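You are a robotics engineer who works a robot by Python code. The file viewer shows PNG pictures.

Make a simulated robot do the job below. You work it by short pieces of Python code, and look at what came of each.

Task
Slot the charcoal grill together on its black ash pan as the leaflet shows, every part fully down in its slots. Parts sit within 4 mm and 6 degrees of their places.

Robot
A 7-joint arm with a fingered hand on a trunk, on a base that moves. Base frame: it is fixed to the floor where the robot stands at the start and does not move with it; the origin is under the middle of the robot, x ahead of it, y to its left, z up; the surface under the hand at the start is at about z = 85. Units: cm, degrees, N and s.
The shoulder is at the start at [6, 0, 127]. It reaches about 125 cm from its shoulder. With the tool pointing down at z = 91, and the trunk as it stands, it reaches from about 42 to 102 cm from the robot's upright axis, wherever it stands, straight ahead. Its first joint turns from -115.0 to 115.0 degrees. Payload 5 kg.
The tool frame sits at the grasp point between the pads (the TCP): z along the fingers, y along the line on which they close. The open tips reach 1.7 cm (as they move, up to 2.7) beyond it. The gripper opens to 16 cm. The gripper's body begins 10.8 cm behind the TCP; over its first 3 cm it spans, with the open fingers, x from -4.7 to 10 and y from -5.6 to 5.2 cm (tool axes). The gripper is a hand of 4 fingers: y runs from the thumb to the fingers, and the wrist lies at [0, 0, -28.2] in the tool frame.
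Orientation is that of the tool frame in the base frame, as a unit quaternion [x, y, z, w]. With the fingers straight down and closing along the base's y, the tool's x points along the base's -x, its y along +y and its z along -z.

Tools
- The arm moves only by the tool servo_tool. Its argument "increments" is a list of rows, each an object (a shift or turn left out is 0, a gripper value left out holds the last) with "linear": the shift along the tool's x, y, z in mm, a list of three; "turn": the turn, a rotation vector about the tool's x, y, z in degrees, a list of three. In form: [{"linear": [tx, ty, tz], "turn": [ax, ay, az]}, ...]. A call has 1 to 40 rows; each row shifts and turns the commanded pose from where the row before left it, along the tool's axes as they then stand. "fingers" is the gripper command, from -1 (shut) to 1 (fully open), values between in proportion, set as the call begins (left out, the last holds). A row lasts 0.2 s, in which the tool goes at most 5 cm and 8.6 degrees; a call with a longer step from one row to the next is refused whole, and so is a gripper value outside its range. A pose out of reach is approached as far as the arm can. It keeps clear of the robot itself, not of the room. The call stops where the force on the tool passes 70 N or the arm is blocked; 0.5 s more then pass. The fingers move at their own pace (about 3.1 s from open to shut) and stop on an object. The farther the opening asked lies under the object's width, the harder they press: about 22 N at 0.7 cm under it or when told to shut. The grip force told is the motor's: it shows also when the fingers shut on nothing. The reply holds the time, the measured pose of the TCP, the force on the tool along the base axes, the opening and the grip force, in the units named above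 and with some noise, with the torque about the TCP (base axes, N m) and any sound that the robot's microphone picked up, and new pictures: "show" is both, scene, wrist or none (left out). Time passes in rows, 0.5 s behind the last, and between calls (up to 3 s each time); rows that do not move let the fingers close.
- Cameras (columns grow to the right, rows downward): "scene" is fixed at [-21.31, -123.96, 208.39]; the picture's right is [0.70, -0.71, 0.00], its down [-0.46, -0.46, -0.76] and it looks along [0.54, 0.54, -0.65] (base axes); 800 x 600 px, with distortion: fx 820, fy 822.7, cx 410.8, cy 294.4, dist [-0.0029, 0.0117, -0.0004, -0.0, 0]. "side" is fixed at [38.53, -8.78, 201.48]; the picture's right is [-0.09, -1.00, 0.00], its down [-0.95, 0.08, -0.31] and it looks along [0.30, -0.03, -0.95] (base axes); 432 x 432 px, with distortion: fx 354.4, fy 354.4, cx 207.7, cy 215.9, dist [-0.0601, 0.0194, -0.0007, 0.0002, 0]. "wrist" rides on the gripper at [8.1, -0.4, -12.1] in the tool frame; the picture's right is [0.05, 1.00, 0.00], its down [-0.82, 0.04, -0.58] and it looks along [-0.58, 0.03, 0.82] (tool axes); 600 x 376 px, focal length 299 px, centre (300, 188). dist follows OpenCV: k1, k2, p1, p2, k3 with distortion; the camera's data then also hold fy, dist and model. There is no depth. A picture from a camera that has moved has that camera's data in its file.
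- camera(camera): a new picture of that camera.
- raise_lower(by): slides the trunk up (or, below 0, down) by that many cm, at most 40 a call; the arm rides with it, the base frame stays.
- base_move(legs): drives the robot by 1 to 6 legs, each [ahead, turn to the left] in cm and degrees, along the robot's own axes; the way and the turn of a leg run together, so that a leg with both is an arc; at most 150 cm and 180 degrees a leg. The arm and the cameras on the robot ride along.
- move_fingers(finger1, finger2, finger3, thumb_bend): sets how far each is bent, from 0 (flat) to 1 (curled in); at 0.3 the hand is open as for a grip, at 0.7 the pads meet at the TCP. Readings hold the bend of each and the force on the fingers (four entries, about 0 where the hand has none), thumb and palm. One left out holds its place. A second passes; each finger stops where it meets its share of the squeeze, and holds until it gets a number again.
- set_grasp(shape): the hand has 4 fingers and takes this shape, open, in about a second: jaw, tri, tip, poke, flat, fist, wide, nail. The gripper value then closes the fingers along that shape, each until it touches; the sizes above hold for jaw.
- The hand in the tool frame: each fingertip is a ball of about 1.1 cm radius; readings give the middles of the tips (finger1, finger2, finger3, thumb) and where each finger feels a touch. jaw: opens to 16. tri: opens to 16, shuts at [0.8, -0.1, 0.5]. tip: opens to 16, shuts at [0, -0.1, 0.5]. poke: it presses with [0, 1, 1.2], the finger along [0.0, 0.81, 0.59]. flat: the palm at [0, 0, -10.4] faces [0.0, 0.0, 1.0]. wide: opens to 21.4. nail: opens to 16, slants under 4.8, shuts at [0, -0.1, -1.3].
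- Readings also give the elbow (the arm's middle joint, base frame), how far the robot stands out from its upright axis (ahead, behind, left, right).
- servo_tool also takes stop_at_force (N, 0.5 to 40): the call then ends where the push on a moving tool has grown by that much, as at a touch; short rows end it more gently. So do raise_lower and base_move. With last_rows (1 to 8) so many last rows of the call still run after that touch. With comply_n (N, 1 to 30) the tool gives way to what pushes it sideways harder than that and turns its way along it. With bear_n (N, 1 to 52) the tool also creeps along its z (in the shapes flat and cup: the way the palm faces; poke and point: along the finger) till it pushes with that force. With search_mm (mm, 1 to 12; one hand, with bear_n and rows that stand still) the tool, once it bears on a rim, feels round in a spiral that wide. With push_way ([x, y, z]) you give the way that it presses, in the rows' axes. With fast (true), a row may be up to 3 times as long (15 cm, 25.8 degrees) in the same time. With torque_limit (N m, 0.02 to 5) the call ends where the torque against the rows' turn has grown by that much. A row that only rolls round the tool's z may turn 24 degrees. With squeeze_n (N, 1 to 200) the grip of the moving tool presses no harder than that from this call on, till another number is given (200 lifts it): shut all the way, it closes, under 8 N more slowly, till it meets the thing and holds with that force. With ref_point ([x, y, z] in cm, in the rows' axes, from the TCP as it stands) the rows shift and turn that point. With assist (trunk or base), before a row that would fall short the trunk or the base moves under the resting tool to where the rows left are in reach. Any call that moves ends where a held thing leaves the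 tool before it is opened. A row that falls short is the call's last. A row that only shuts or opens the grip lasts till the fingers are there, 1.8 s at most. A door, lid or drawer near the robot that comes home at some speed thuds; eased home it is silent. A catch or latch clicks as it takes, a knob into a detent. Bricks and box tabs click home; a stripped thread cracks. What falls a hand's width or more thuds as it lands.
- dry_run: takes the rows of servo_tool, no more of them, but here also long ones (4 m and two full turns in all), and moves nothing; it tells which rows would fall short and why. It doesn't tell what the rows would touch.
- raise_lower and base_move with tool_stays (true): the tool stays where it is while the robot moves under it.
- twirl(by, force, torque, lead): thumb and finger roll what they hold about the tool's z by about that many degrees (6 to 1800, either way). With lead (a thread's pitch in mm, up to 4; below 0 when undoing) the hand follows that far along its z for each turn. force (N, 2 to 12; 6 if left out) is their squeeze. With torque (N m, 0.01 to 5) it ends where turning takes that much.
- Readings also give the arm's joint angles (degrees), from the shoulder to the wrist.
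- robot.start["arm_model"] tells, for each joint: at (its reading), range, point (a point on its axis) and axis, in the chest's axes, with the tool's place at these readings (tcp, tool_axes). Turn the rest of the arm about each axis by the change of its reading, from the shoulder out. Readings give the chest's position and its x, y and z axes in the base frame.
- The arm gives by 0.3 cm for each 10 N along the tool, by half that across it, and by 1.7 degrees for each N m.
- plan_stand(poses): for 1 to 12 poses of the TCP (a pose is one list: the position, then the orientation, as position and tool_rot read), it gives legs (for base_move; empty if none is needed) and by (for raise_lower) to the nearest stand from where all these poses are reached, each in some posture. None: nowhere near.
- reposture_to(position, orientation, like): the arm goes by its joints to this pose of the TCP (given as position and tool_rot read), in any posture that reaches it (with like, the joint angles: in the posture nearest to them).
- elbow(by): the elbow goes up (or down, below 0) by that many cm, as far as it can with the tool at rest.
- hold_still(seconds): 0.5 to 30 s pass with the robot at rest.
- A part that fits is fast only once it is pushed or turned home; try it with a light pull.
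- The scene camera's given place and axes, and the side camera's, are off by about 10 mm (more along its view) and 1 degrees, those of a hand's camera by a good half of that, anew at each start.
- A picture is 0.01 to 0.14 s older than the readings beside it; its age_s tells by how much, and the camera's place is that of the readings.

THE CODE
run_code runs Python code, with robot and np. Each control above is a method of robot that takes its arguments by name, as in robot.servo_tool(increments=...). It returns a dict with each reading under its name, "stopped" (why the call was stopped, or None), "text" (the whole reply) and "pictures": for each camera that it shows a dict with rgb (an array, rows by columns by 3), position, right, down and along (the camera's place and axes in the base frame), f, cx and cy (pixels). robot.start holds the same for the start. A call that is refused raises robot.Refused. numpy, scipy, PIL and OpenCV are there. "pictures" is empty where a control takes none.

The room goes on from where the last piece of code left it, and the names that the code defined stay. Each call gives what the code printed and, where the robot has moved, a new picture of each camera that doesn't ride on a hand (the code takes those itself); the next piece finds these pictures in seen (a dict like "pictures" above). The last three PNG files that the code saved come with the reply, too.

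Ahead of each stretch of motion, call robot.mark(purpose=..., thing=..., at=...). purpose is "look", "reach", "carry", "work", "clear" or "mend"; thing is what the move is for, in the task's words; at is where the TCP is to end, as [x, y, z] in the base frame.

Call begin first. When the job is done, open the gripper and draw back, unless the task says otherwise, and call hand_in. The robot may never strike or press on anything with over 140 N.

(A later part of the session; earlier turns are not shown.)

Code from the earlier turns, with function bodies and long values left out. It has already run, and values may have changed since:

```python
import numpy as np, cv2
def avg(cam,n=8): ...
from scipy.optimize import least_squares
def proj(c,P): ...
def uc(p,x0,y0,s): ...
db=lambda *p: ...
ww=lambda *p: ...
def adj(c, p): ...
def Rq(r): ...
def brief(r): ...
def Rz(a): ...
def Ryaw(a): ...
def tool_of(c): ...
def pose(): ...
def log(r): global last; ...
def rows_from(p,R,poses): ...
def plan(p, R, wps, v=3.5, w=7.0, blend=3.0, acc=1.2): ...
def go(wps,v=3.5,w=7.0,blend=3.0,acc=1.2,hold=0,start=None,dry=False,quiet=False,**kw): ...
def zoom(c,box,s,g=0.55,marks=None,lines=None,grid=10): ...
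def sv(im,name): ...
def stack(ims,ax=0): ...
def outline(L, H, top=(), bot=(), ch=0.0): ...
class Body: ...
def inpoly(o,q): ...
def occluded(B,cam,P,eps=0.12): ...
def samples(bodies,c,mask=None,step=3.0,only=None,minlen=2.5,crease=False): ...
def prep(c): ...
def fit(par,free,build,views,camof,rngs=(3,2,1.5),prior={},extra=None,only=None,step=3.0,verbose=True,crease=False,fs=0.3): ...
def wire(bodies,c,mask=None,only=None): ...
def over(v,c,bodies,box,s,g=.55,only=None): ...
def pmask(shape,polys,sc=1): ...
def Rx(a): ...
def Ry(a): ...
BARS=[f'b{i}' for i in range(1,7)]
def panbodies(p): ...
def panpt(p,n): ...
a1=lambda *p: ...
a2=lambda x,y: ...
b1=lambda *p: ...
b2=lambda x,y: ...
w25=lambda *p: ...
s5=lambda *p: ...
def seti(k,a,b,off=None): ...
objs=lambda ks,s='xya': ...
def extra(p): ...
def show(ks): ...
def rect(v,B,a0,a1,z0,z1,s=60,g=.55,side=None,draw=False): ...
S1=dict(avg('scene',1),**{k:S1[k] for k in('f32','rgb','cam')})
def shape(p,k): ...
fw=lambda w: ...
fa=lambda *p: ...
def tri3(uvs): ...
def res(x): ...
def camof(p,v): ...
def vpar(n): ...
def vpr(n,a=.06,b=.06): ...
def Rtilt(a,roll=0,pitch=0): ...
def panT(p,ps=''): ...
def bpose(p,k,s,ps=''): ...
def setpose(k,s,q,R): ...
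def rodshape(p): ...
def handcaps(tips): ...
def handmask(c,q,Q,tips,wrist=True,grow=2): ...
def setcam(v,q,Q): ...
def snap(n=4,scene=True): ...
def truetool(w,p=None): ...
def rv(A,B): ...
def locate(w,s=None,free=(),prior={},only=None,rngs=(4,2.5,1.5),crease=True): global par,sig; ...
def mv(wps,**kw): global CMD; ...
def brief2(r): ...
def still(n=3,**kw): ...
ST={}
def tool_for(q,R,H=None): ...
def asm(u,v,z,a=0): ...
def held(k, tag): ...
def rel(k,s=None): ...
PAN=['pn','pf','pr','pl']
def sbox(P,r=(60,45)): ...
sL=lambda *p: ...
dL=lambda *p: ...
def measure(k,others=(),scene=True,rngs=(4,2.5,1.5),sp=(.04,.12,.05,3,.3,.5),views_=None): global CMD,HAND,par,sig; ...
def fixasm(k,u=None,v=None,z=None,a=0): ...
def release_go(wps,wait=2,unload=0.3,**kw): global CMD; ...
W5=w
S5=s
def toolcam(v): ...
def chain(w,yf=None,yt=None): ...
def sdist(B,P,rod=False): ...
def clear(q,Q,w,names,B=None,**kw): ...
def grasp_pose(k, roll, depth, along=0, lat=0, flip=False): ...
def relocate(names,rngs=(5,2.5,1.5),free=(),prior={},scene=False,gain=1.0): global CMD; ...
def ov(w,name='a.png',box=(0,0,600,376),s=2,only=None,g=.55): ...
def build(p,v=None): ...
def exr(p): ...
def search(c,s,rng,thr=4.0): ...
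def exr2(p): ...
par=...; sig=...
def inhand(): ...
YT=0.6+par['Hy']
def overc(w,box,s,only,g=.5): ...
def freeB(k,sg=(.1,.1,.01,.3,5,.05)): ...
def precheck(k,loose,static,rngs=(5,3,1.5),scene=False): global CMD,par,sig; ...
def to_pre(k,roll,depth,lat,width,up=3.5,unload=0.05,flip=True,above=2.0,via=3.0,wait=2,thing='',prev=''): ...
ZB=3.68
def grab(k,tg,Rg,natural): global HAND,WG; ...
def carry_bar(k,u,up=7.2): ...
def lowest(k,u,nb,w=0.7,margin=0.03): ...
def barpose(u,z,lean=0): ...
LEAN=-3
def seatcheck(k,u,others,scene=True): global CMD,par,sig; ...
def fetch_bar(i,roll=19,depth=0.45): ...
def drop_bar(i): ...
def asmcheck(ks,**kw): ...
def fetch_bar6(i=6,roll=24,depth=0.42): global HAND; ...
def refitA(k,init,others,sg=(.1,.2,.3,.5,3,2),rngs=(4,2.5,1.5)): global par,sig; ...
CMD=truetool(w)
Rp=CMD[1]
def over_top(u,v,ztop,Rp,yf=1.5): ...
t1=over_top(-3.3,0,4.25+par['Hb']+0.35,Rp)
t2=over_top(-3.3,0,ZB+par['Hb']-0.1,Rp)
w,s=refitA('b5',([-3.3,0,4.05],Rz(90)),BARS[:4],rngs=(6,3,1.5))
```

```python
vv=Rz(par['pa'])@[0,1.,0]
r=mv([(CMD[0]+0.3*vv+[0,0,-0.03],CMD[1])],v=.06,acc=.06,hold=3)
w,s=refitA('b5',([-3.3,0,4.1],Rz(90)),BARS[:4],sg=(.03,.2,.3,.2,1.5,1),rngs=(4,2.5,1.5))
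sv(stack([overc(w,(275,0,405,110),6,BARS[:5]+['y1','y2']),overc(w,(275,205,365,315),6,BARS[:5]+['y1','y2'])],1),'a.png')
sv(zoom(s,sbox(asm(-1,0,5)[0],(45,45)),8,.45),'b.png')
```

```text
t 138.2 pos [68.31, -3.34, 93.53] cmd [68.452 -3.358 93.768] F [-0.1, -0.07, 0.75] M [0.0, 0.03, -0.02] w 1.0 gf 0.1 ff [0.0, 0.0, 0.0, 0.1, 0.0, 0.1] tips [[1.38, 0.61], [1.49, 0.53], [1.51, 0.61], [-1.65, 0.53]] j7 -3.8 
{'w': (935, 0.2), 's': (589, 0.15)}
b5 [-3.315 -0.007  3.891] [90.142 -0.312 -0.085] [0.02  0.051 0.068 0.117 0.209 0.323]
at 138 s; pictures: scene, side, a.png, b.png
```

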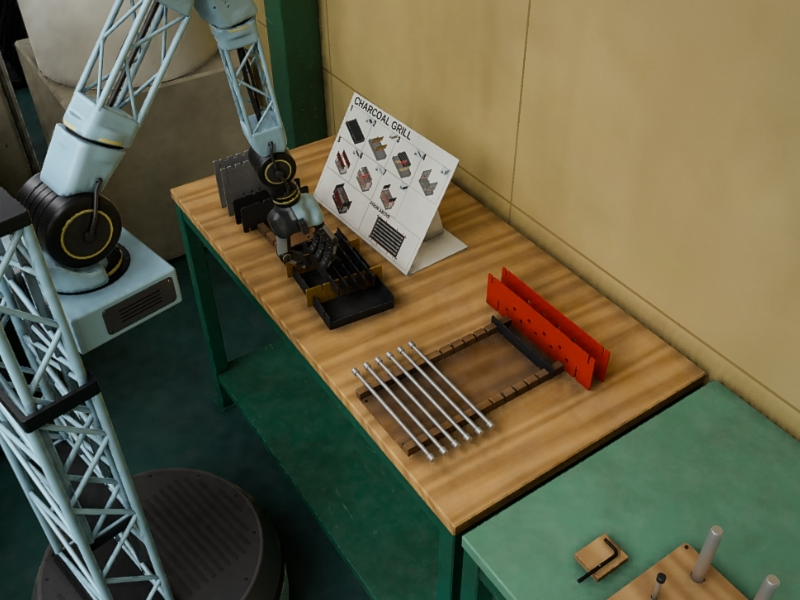

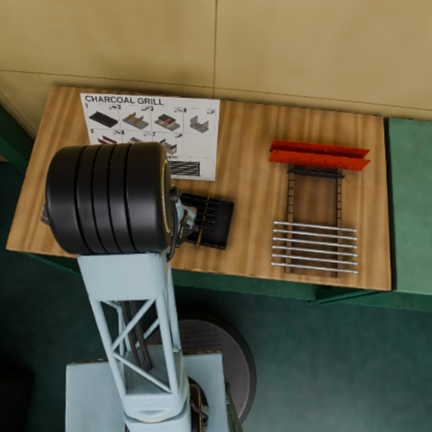

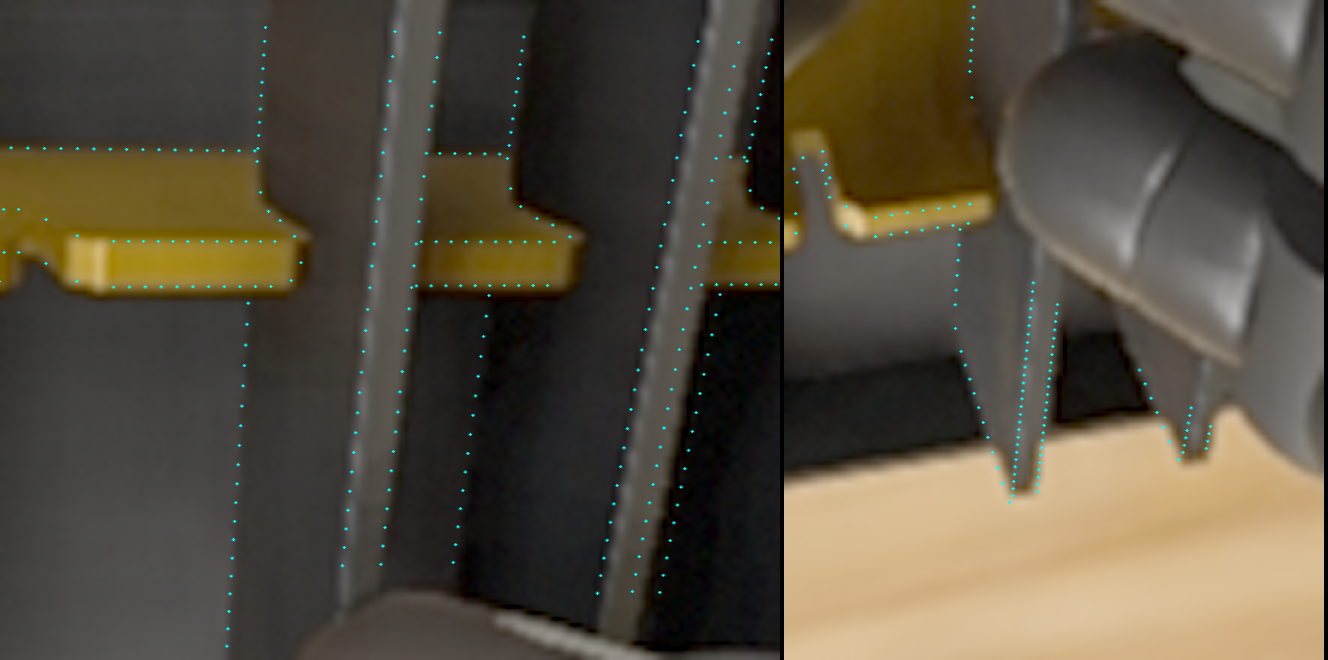

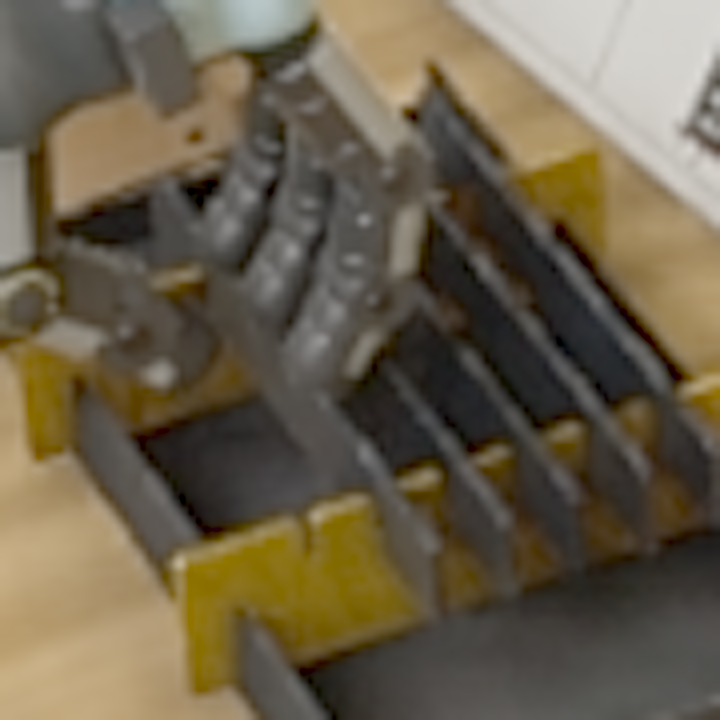

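```python
CMD=truetool(w); z0=CMD[0][2]
r=mv([(CMD[0]+[0,0,-0.9],CMD[1])],v=.2,acc=.2,stop_at_force=5)
w,s=snap(); q,Q=locate(w,None,only=PAN+['y1','y2','F']+BARS[:4]); CMD=(q,Q)
print([round(float((q+Q@np.array(t))[2]-par['zt']),2) for t in r['touch'] if t is not None and len(np.shape(t))==1 and not isinstance(t,str)])
fixasm('b5',-3.3,0,ZB,90)
```

```text
t 139.6 pos [68.33, -3.24, 93.22] cmd [68.284 -3.271 93.22 ] F [-0.1, 1.0, 1.8] M [-0.02, 0.01, 0.02] w 0.96 gf 0.0 ff [0.1, 1.7, 0.0, 0.0, 0.1, 0.0] tips [[1.38, 0.61], [1.44, 0.65], [1.51, 0.61], [-1.65, 0.53]] j7 -3.8 STOP stopped in row 5: the force on the tool changed by as much as was asked; the commanded pose now lies on the row's line, as far along as the tool got
    touch: [-, [-0.57, 1.28, 1.95], -, -]
{'w': (807, 0.17)}
tool [68.418 -3.3   93.218] | -cmd [ 0.135 -0.029 -0.002] [-0.149  0.03  -0.041] | -read [ 0.088 -0.06  -0.002] | -cam [ 0.181  0.002 -0.002] sig [0.004 0.004 0.004 0.016 0.012 0.009]
[6.58]
at 140 s; pictures: scene, side
```

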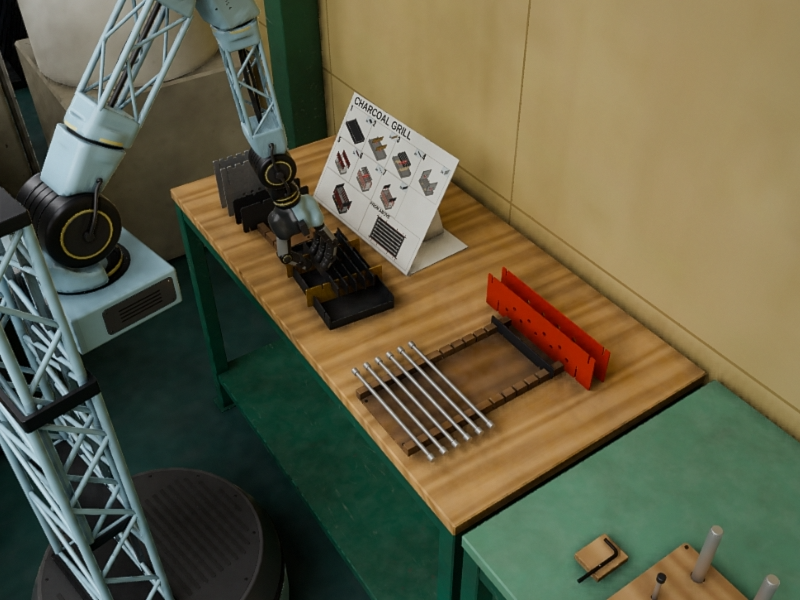

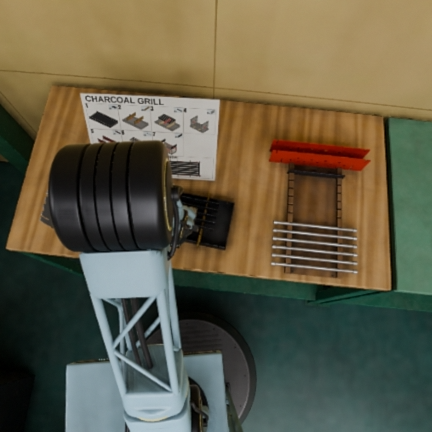

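```python
fetch_bar6()
```

```text
t 143.9 pos [84.47, -51.12, 90.59] cmd [ 84.395 -51.149  90.583] F [-0.2, -1.0, 0.0] M [0.0, 0.0, -0.03] w 0.95 gf 0.0 ff [0.0, 0.1, 0.0, 0.0, 0.0, 0.0] tips [[1.38, 0.61], [1.44, 0.65], [1.51, 0.61], [-1.65, 0.53]] j7 -30.8 
{'w': (557, 0.15)}
tool-cmd [-0.02   0.16   0.135] [-0.168  0.354  0.184] -read [-0.095  0.132  0.128]
b6 shift [-0.036  0.032  0.007] turn [ 0.494  0.032 -0.061]; 
{'b6': (0.08, 'f3@0.0'), 'r1': (0.28, 'f1@1.0')}
t 145.7 pos [84.76, -51.45, 88.17] cmd [ 84.71  -51.217  88.282] F [0.1, -0.2, -0.3] M [-0.02, 0.01, 0.03] w 0.95 gf 0.1 ff [0.0, 0.0, 0.0, 0.1, 0.0, 0.0] tips [[1.38, 0.61], [1.44, 0.65], [1.51, 0.61], [-1.65, 0.53]] j7 -31.0 
t 147.1 pos [84.8, -51.37, 88.04] cmd [ 84.71  -51.217  88.282] F [0.59, -0.18, -0.01] M [0.02, 0.1, -0.01] w 0.01 gf 22.0 ff [5.5, 6.9, 5.5, 0.0, 19.2, 0.0] tips [[0.97, 0.59], [1.05, 0.6], [1.06, 0.59], [-1.11, 0.38]] j7 -30.9 
    touch: [[2.98, 0.2, 0.26], [0.07, 0.2, 0.24], [-2.99, 0.18, 0.24], [0.0, -0.22, 0.69]]
t 152.1 pos [67.73, -3.46, 93.61] cmd [67.548 -3.353 93.607] F [0.2, -0.3, -1.5] M [-0.01, -0.01, -0.02] w 0.0 gf 21.9 ff [5.4, 7.9, 5.6, 0.0, 19.0, 0.0] tips [[0.91, 0.65], [0.91, 0.6], [1.06, 0.59], [-1.1, 0.21]] j7 -1.3 
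    touch: [[3.02, 0.1, 0.37], [-0.08, 0.11, 0.52], [-3.01, 0.22, 0.46], [0.07, -0.28, 0.45]]
{'w': (956, 0.27), 's': (596, 0.15)}
tool [67.662 -3.432 93.559] | -cmd [ 0.114 -0.079 -0.049] [ 0.008 -0.406 -0.117] | -read [-0.068  0.028 -0.051] | -cam [ 0.018 -0.142 -0.055]
b6 in pan frame [-5.472 -0.044  5.999] [90.919 -0.008  3.299] (yaw,pitch,lean) sig [0.014 0.037 0.062 0.083 0.184 0.303] | moved in hand [-0.004  0.122  0.005] [3.687 0.143 1.032]
roll in hand 15.7 top in hand [ 0.003  0.337 -0.302]
at 152 s; pictures: scene, side, c.png, b.png, a.png
```

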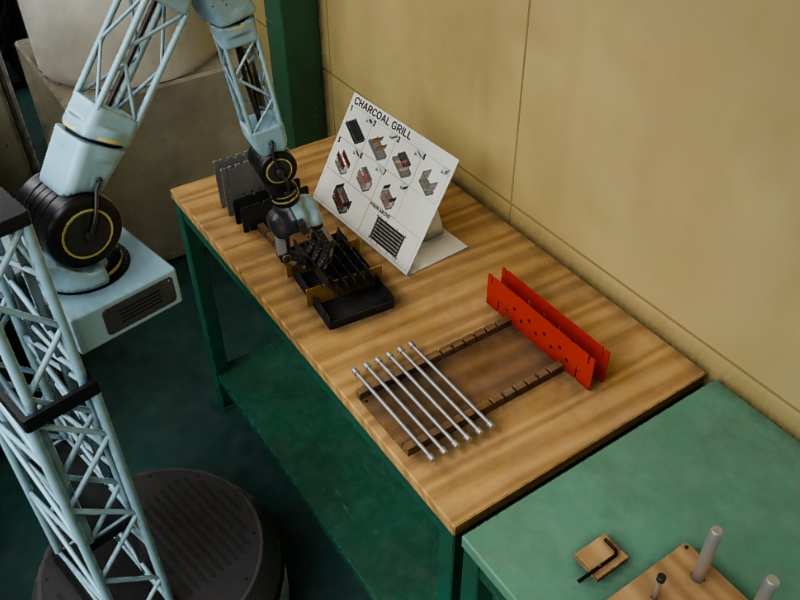

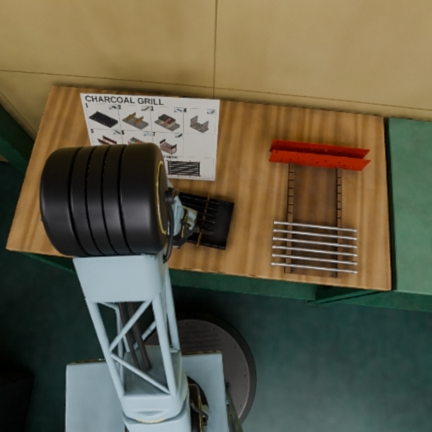

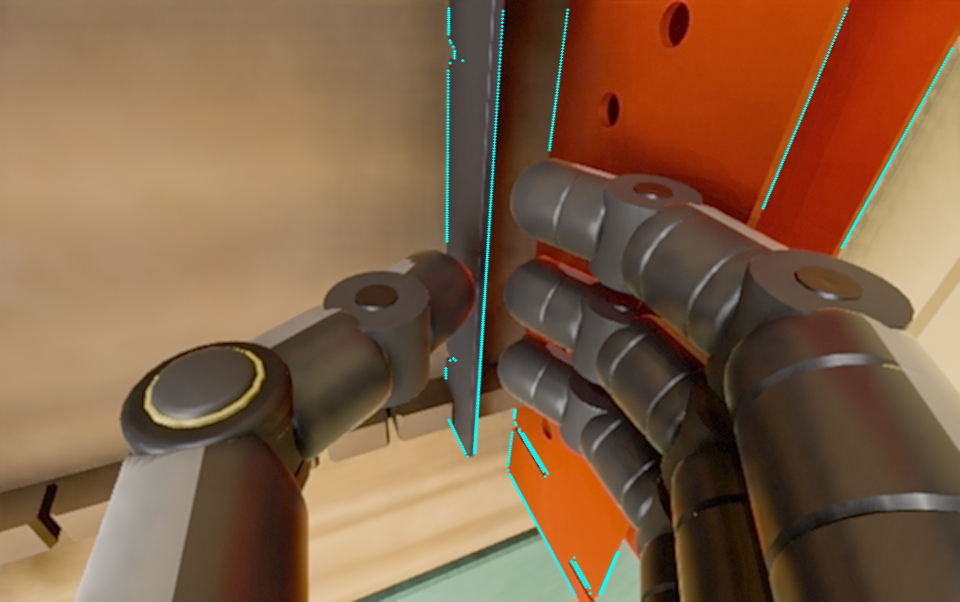

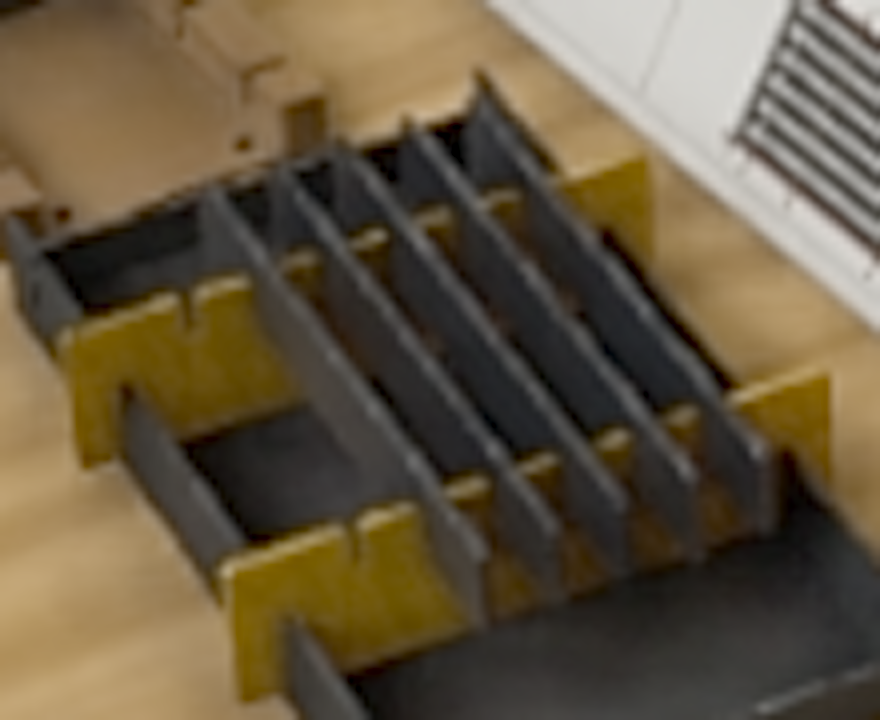

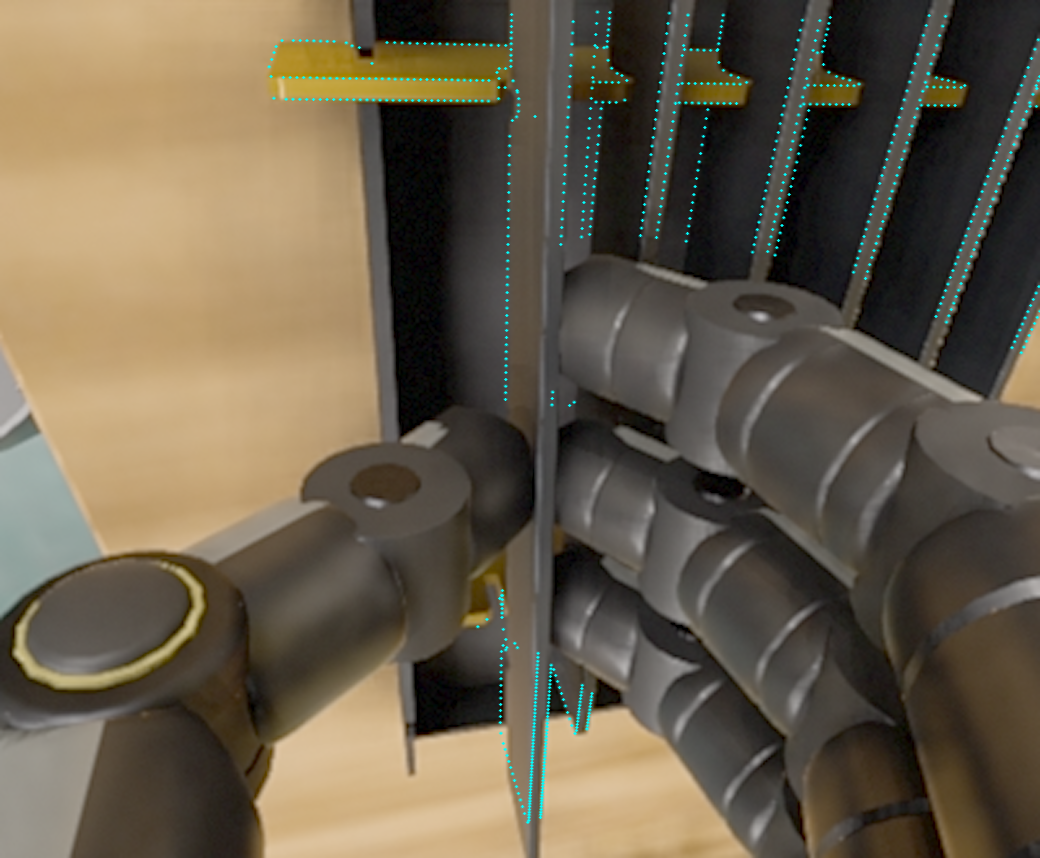

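```python
w,s=snap(8)
sv(stack([zoom(w,(240,0,380,376),2.6,.5),zoom(s,sbox(asm(-3,0,6)[0],(48,50)),9.5,.45)],1),'a.png')
D=avg('side',6); sv(zoom(D,(120,165,250,265),7,.5),'b.png')
```

```text
at 152 s; pictures: a.png, b.png
```

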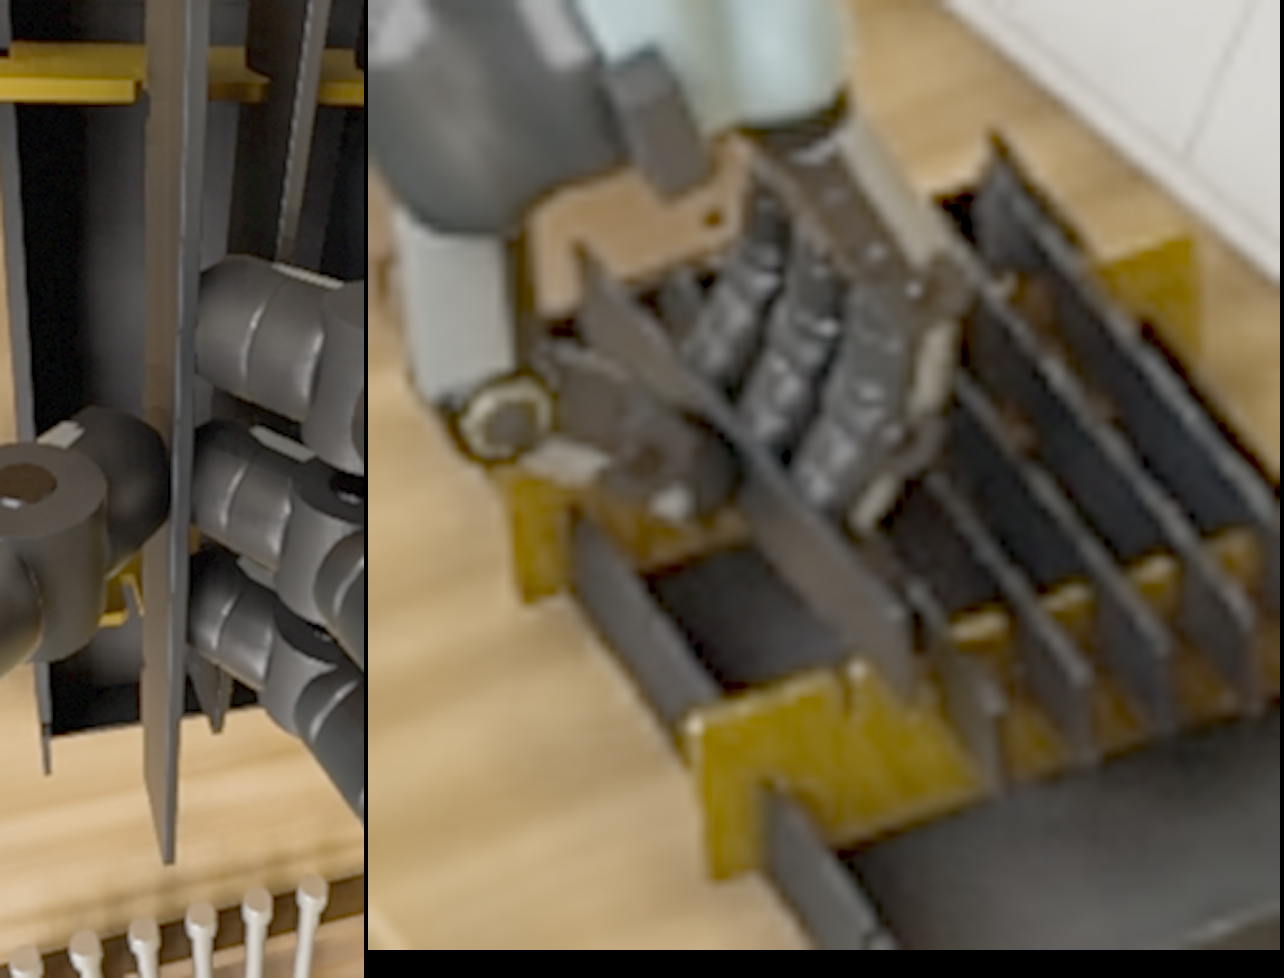

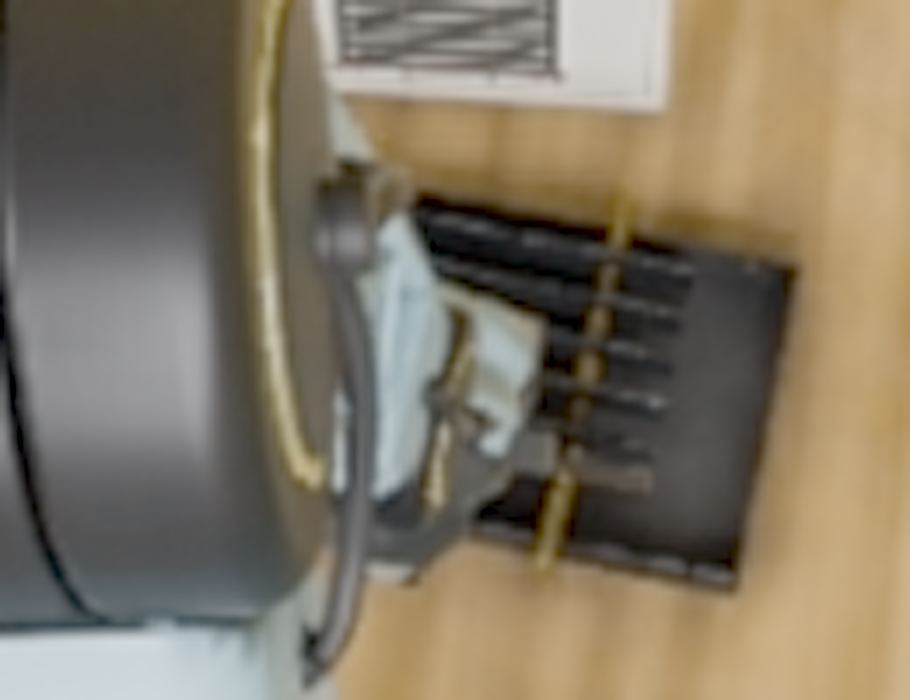

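```python
q,Q=locate(w,None,only=PAN+['y1','y2','F']+BARS[:4]); CMD=(q,Q)
bx=sbox(asm(-3,0,6)[0],(48,50)); sp_=lambda x,y:uc((x-368,y),bx[0],bx[1],9.5); wp_=lambda x,y:uc((x,y),240,0,2.6)
L,H=par['Lb']/2,par['Hb']; cs_,cw_=camof(par,s),camof(par,w)
obs=[(cs_,[L,0,H],sp_(580,238)),(cs_,[-L,0,H],sp_(914,610)),(cs_,[-L,.15,0],sp_(912,705)),(cw_,[-L,0,H],wp_(168,864)),(cw_,[-L,.15,0],wp_(143,772))]
lines=[([6,.15,0],wp_(149,120)),([5,.15,H],wp_(186,120))]
fr=held('b6','P')
def res(x):
    p=dict(par); p.update(zip(fr,x)); b,R=bpose(p,'b6','P'); r=[]
    for c,X,uv in obs: r+=list(proj(c,b+R@np.array(X))[0]-uv)
    for X,uv in lines:
        a=proj(cw_,[b+R@np.array(X),b+R@(np.array(X)-[2,0,0])]); t=(a[1]-a[0])/np.linalg.norm(a[1]-a[0]); r.append(t[0]*(uv-a[0])[1]-t[1]*(uv-a[0])[0])
    return r
so=least_squares(res,[par[n] for n in fr]); par.update(zip(fr,map(float,so.x))); print(np.round(so.fun,1),rel('b6'))
b,R=bpose(par,'b6','P'); HAND=(Q.T@(b-q),Q.T@R)
w,s=measure('b6',['y1','y2']+BARS[:5],sp=(.15,.15,.15,3,1,1),rngs=(2.5,1.5,1.2)); print('roll in hand',inhand(),'top in hand',[HAND[0]+HAND[1]@[x,0,par['Hb']] for x in(3,0,-3)])
sv(stack([overc(w,(270,0,350,170),5.5,['b6']),overc(w,(270,170,350,340),5.5,['b6']),over(s,camof(par,s),build(par,s),sbox(asm(-5,0,7)[0],(30,40)),11,.45,only=['b6'])],1),'a.png')
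```

```text
{'w': (704, 0.17)}
tool [67.671 -3.43  93.567] | -cmd [0.009 0.001 0.008] [-0.045  0.052 -0.004] | -read [-0.059  0.03  -0.043] | -cam [ 0.027 -0.141 -0.047] sig [0.005 0.006 0.004 0.025 0.015 0.01 ]
[-0.2  0.3 -1.4 -0.  -0.   1.1  0.6  0.8 -0.1 -0.8  0.   0. ] (array([-5.35 , -0.209,  6.04 ]), array([90.111,  6.591, -1.743]))
{'w': (964, 0.21), 's': (558, 0.13)}
tool [67.664 -3.431 93.563] | -cmd [-0.007 -0.001 -0.004] [ 0.036 -0.036  0.002] | -read [-0.066  0.029 -0.047] | -cam [ 0.02  -0.142 -0.051]
b6 in pan frame [-5.405 -0.271  6.012] [90.295  6.395 -1.211] (yaw,pitch,lean) sig [0.017 0.062 0.072 0.105 0.126 0.422] | moved in hand [-0.058  0.05  -0.03 ] [ 0.536 -0.156  0.18 ]
roll in hand 11.2 top in hand [array([ 3.074,  0.082, -0.005]), array([ 0.093,  0.176, -0.333]), array([-2.888,  0.27 , -0.66 ])]
at 152 s; pictures: a.png
```

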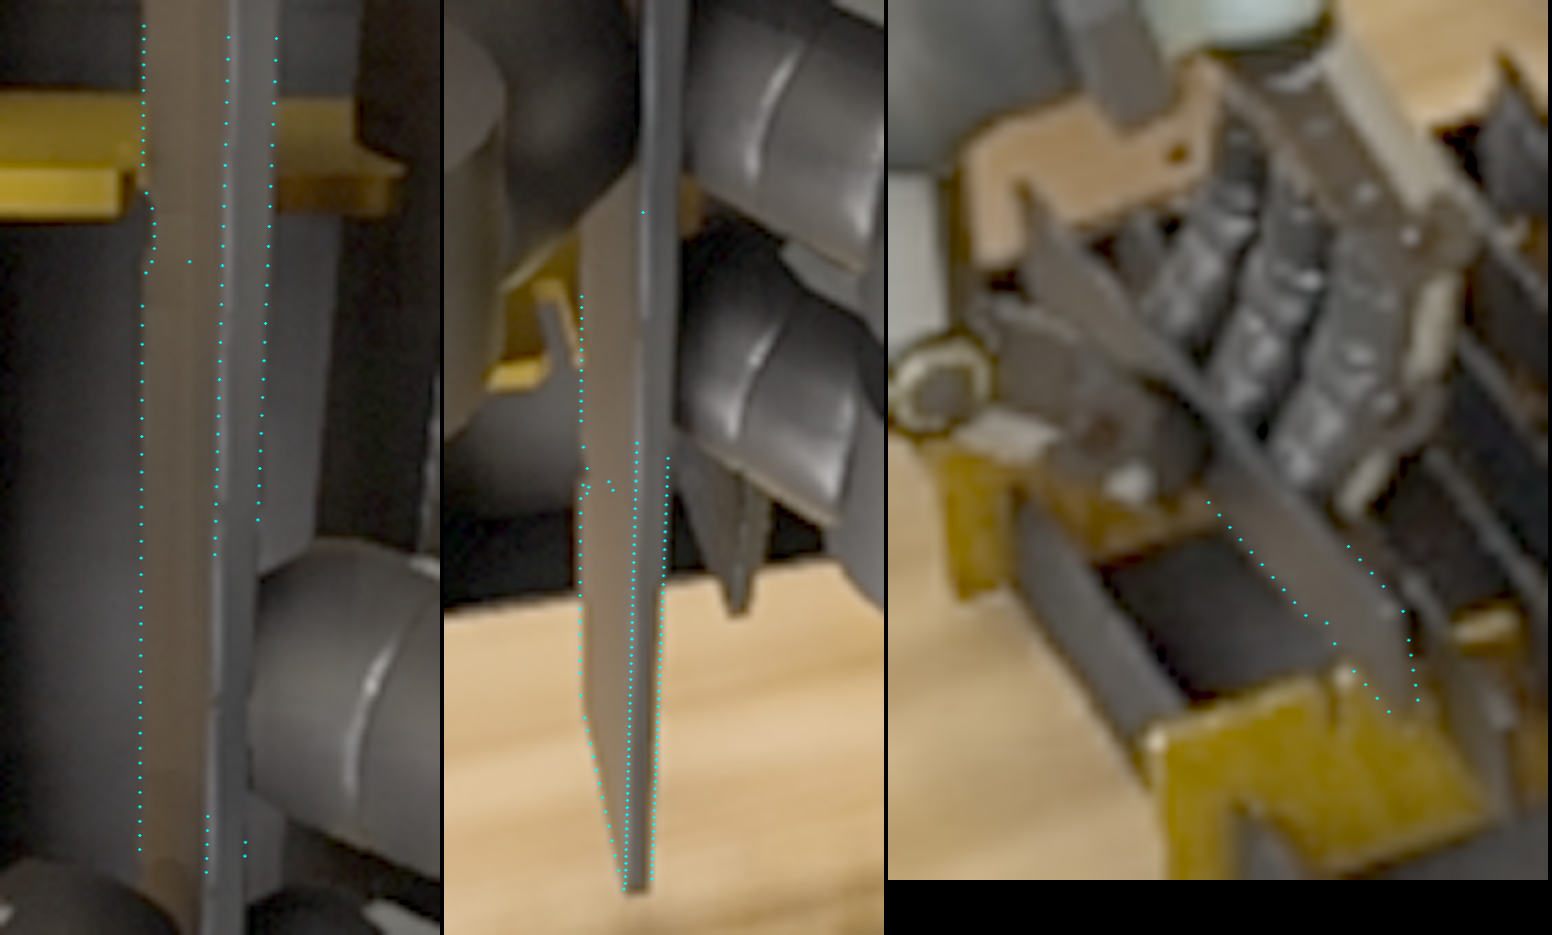

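```python
a_=tool_for(*barpose(-5.5,YT-0.1,LEAN)); print(clear(*a_,0,['b5'],yf=.95))
r=mv([a_],v=.3,w=2,acc=.3)
w,s=measure('b6',['y1','y2']+BARS[:5],sp=(.04,.1,.05,2,.4,.5),rngs=(3,2,1.3))
for z in np.arange(.9,1.8,.1): print(round(z,1),clear(*tool_for(*barpose(-5.5,ZB+z,LEAN)),0,['b5'],yf=.95)['b5'][0],end=' | ')
sv(stack([overc(w,(270,0,350,170),5.5,['b6','y2']),overc(w,(270,170,350,340),5.5,['b6','y1']),over(s,camof(par,s),build(par,s),sbox(asm(-5,0,7)[0],(30,40)),11,.45,only=['b6'])],1),'a.png')
```

```text
{'b5': (0.31, 'f3@0.1')}
t 153.4 pos [67.66, -3.47, 93.02] cmd [67.522 -3.397 93.039] F [-0.7, -0.2, -1.6] M [-0.01, -0.02, 0.0] w 0.0 gf 21.8 ff [5.6, 7.9, 5.4, 0.1, 19.1, 0.1] tips [[0.91, 0.65], [0.91, 0.6], [1.06, 0.59], [-1.1, 0.21]] j7 -0.7 
    touch: [[2.93, 0.03, 0.39], [-0.03, 0.13, 0.51], [-3.0, 0.18, 0.4], [0.01, -0.23, 0.43]]
{'w': (1045, 0.21), 's': (578, 0.15)}
tool [67.606 -3.405 93.031] | -cmd [ 0.084 -0.008 -0.008] [-0.172  0.073  0.125] | -read [-0.054  0.065  0.011] | -cam [-0.034 -0.007 -0.004]
b6 in pan frame [-5.396  0.029  5.482] [90.118  0.27  -3.026] (yaw,pitch,lean) sig [0.012 0.034 0.039 0.07  0.101 0.249] | moved in hand [0.02  0.003 0.005] [-0.047  0.085 -0.003]
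0.9 -0.23 | 1.0 -0.17 | 1.1 -0.11 | 1.2 -0.05 | 1.3 0.0 | 1.4 0.06 | 1.5 0.12 | 1.6 0.18 | 1.7 0.24 |
at 153 s; pictures: scene, side, a.png
```

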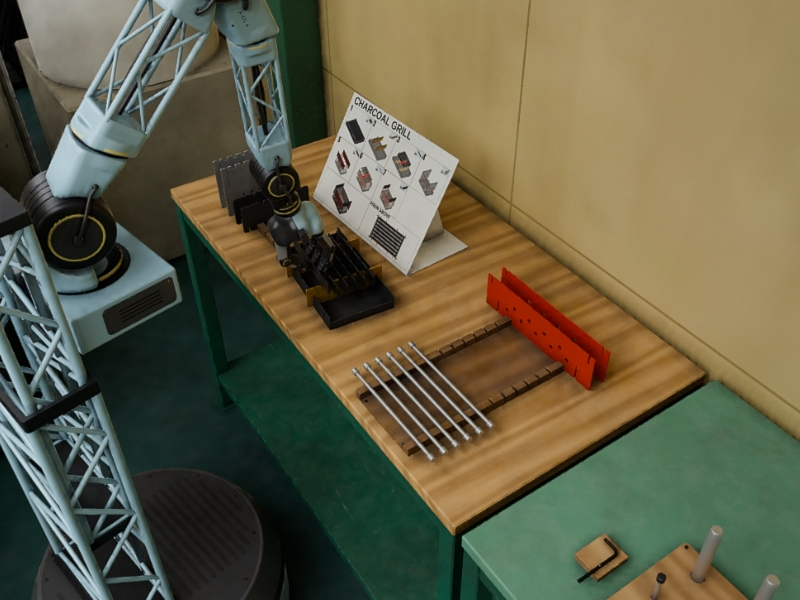

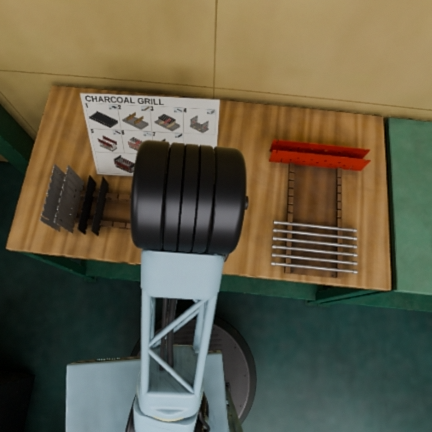

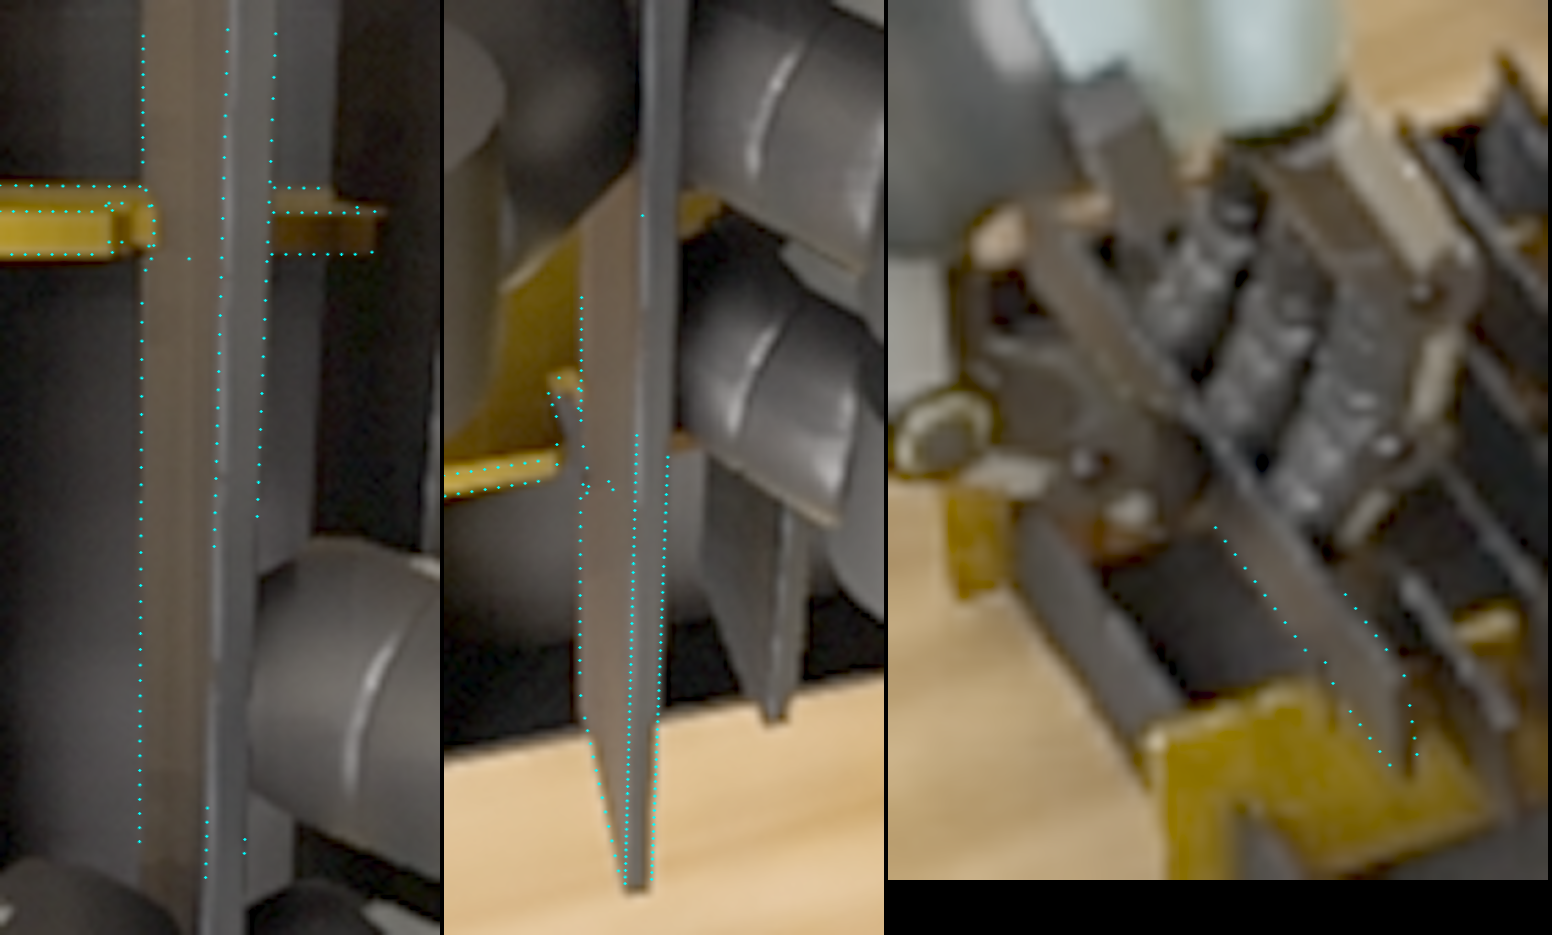

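```python
def barpose(u,z,lean=0,v=0.0):
    q,R=asm(u,v,z,90); R2=R@Rx(lean); root=np.array([0,0,0.5]); return q+R@root-R2@root,R2
r=mv([tool_for(*barpose(-5.5,ZB+1.36,LEAN,0.03))],v=.15,acc=.15,stop_at_force=2.5)
robot.mark(purpose='clear',thing='sixth black bar',at=list(map(float,CMD[0]+[0,0,4])))
r=still(3,fingers=fw(0.62))
w,s=seatcheck('b6',-5.5,BARS[:5])
sv(stack([overc(w,(260,0,390,150),5.5,BARS+['y2']),overc(w,(270,190,350,340),5.5,BARS+['y1'])],1),'a.png'); sv(zoom(s,sbox(asm(-2,0,5)[0],(45,45)),8,.45),'b.png')
```

```text
t 154.4 pos [67.41, -3.49, 92.61] cmd [67.529 -3.393 92.59 ] F [-0.3, -0.3, -0.8] M [-0.04, 0.0, 0.01] w 0.0 gf 21.8 ff [5.5, 7.9, 5.6, 0.0, 19.1, 0.1] tips [[0.91, 0.65], [0.91, 0.6], [1.06, 0.59], [-1.1, 0.21]] j7 -0.5 
    touch: [[2.97, 0.04, 0.52], [0.03, 0.08, 0.46], [-3.01, 0.26, 0.36], [0.03, -0.14, 0.52]]
t 155.9 pos [67.41, -3.45, 92.63] cmd [67.529 -3.393 92.59 ] F [-0.35, -0.19, -0.52] M [-0.01, 0.0, 0.01] w 0.68 gf 0.0 ff [0.0, 0.0, 0.9, 0.0, 0.1, 0.0] tips [[1.2, 0.59], [1.28, 0.75], [1.27, 0.55], [-1.39, 0.28]] j7 -0.5 
    touch: [-, -, [-3.1, 2.08, 1.06], -]
{'w': (1056, 0.21), 's': (593, 0.15)}
tool-cmd [-0.048  0.018 -0.008] [ 0.106 -0.244  0.086] | b6 [-5.479  0.034  3.89 ] [90.125 -0.316 -1.834] sig z 0.091
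at 156 s; pictures: scene, side, a.png, b.png
```

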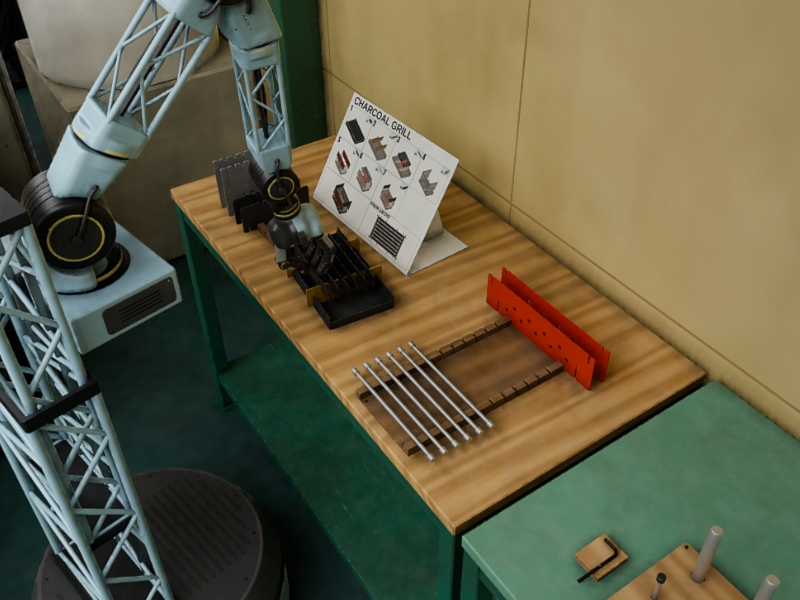

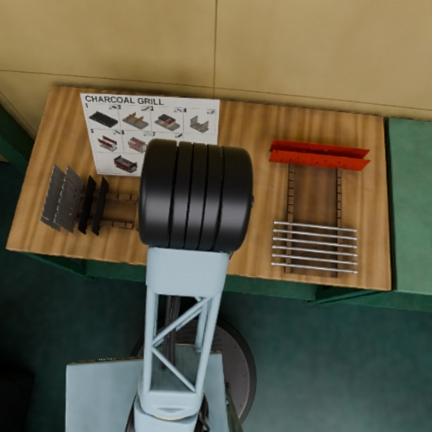

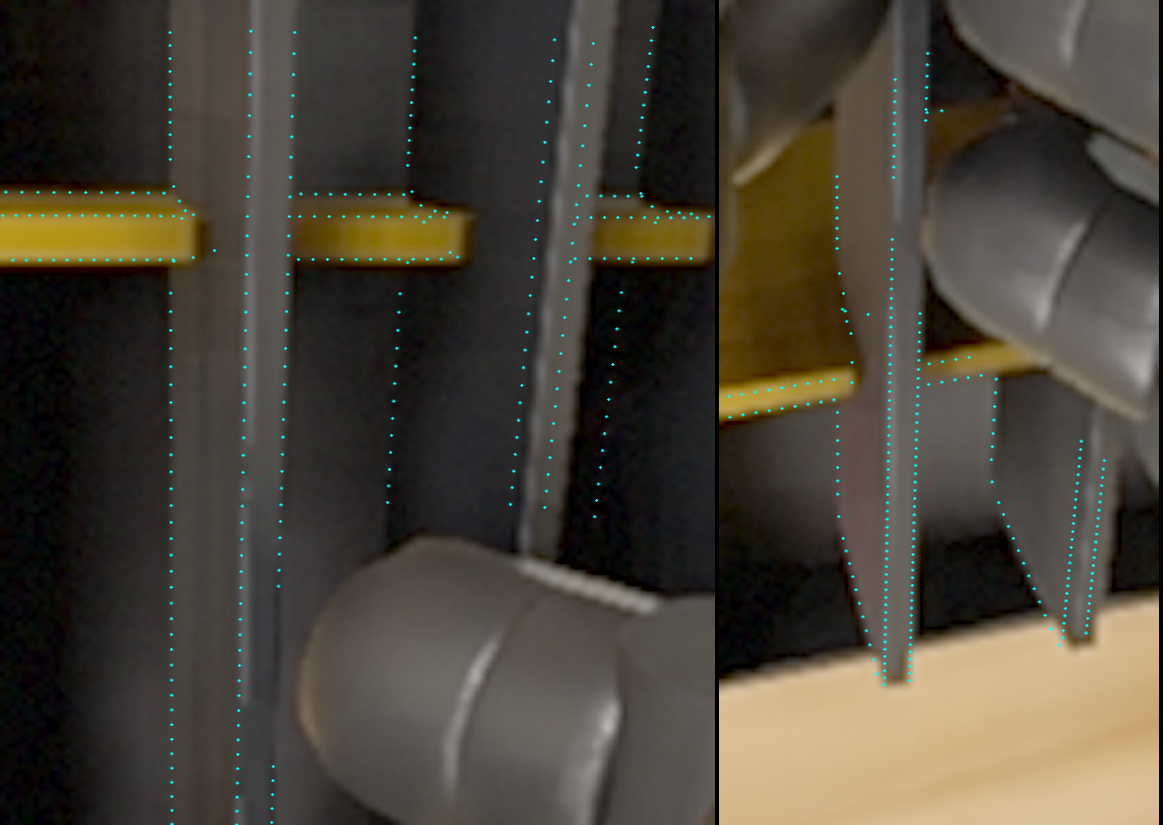

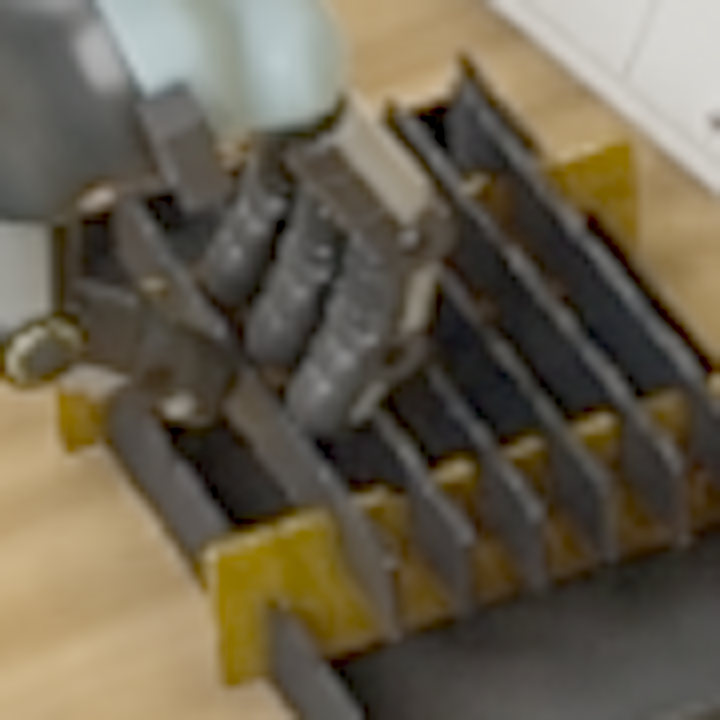

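```python
fixasm('b6',-5.5,0,ZB,90)
par['Hg']=14.22; par['g1y']-=0.08; par['g2y']-=0.08
for roll in(7,9,11):
    for d in(1.1,1.4):
        tg,Rg=grasp_pose('g1',roll,d,lat=-.08); print(roll,d,clear(tg,Rg,1.0,['g1','g2','h2']))
tg,Rg=grasp_pose('g1',9.5,1.25,lat=-.08)
look=tg+[0,0,4.5]
robot.mark(purpose='reach',thing='first grey end plate',at=list(map(float,tg)))
r=release_go([(CMD[0]+[-.1,0,5.0],CMD[1]),(look+[-2,-6,2.5],Rg),(look,Rg)],fingers=fw(1.0),unload=0.0,wait=0,v=4,w=8,blend=3,acc=.9)
W7,S7=snap(6)
free=objs(['g1','g2'])+['Hg','Lg','gd','gw','dgt']+vpar(W7['id'])+vpar(W5['id'])
W7['only']=['g1','g2','h1','h2','F']+PAN; S1['only']=['g1','g2']; S5['only']=['g1','g2']
par,sig,SS=fit(par,free,build,dict(W7=W7,W5=W5,S1=S1),camof,(4,2,1.3),{**{k:(None,.15) for k in free},**vpr(W7['id'],.09,.12),**vpr(W5['id'],.09,.12)},None,None,crease=True)
show(free[:11]); q,Q=truetool(W7); print(q-CMD[0],rv(Q,CMD[1]),q-W7['read'][0])
sv(overc(W7,(0,0,600,376),2.4,W7['only']),'a.png'); sv(zoom(S7,sbox(asm(0,0,5)[0],(60,50)),8,.45),'b.png')
```

```text
7 1.1 {'g1': (0.27, 'f3@0.0'), 'g2': (0.3, 'f1@1.0'), 'h2': (4.73, 'th@0.0')}
7 1.4 {'g1': (0.27, 'f3@0.0'), 'g2': (0.12, 'f1@1.0'), 'h2': (4.46, 'th@0.0')}
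9 1.1 {'g1': (0.26, 'f1@0.0'), 'g2': (0.4, 'f1@1.0'), 'h2': (4.63, 'th@0.0')}
9 1.4 {'g1': (0.26, 'f1@0.0'), 'g2': (0.23, 'f1@1.0'), 'h2': (4.36, 'th@0.0')}
11 1.1 {'g1': (0.26, 'f3@0.0'), 'g2': (0.51, 'f1@1.0'), 'h2': (4.54, 'th@0.0')}
11 1.4 {'g1': (0.26, 'f3@0.0'), 'g2': (0.33, 'f1@1.0'), 'h2': (4.27, 'th@0.0')}
t 160.2 pos [79.89, 32.22, 103.75] cmd [ 80.069  32.114 103.461] F [-0.1, 0.6, -0.2] M [0.0, -0.05, 0.01] w 1.01 gf 0.1 ff [0.0, 0.1, 0.0, 0.1, 0.0, 0.1] tips [[1.47, 0.65], [1.71, 0.7], [1.6, 0.55], [-1.78, 0.39]] j7 -39.8 
{'W7': (720, 0.19), 'W5': (1095, 0.15), 'S1': (171, 0.4)}
g1x 80.07±0.00; g1y 32.28±0.00; g1a -10.95±0.03; g2x 80.87±0.01; g2y 36.64±0.01; g2a -10.83±0.07; Hg 14.15±0.01; Lg 18.79±0.01; gd 0.81±0.01; gw 0.76±0.01; dgt 5.21±0.03
[-0.071 -0.057  0.26 ] [ 0.472 -0.221  0.121] [ 0.108 -0.163 -0.029]
at 160 s; pictures: scene, side, a.png, b.png
```

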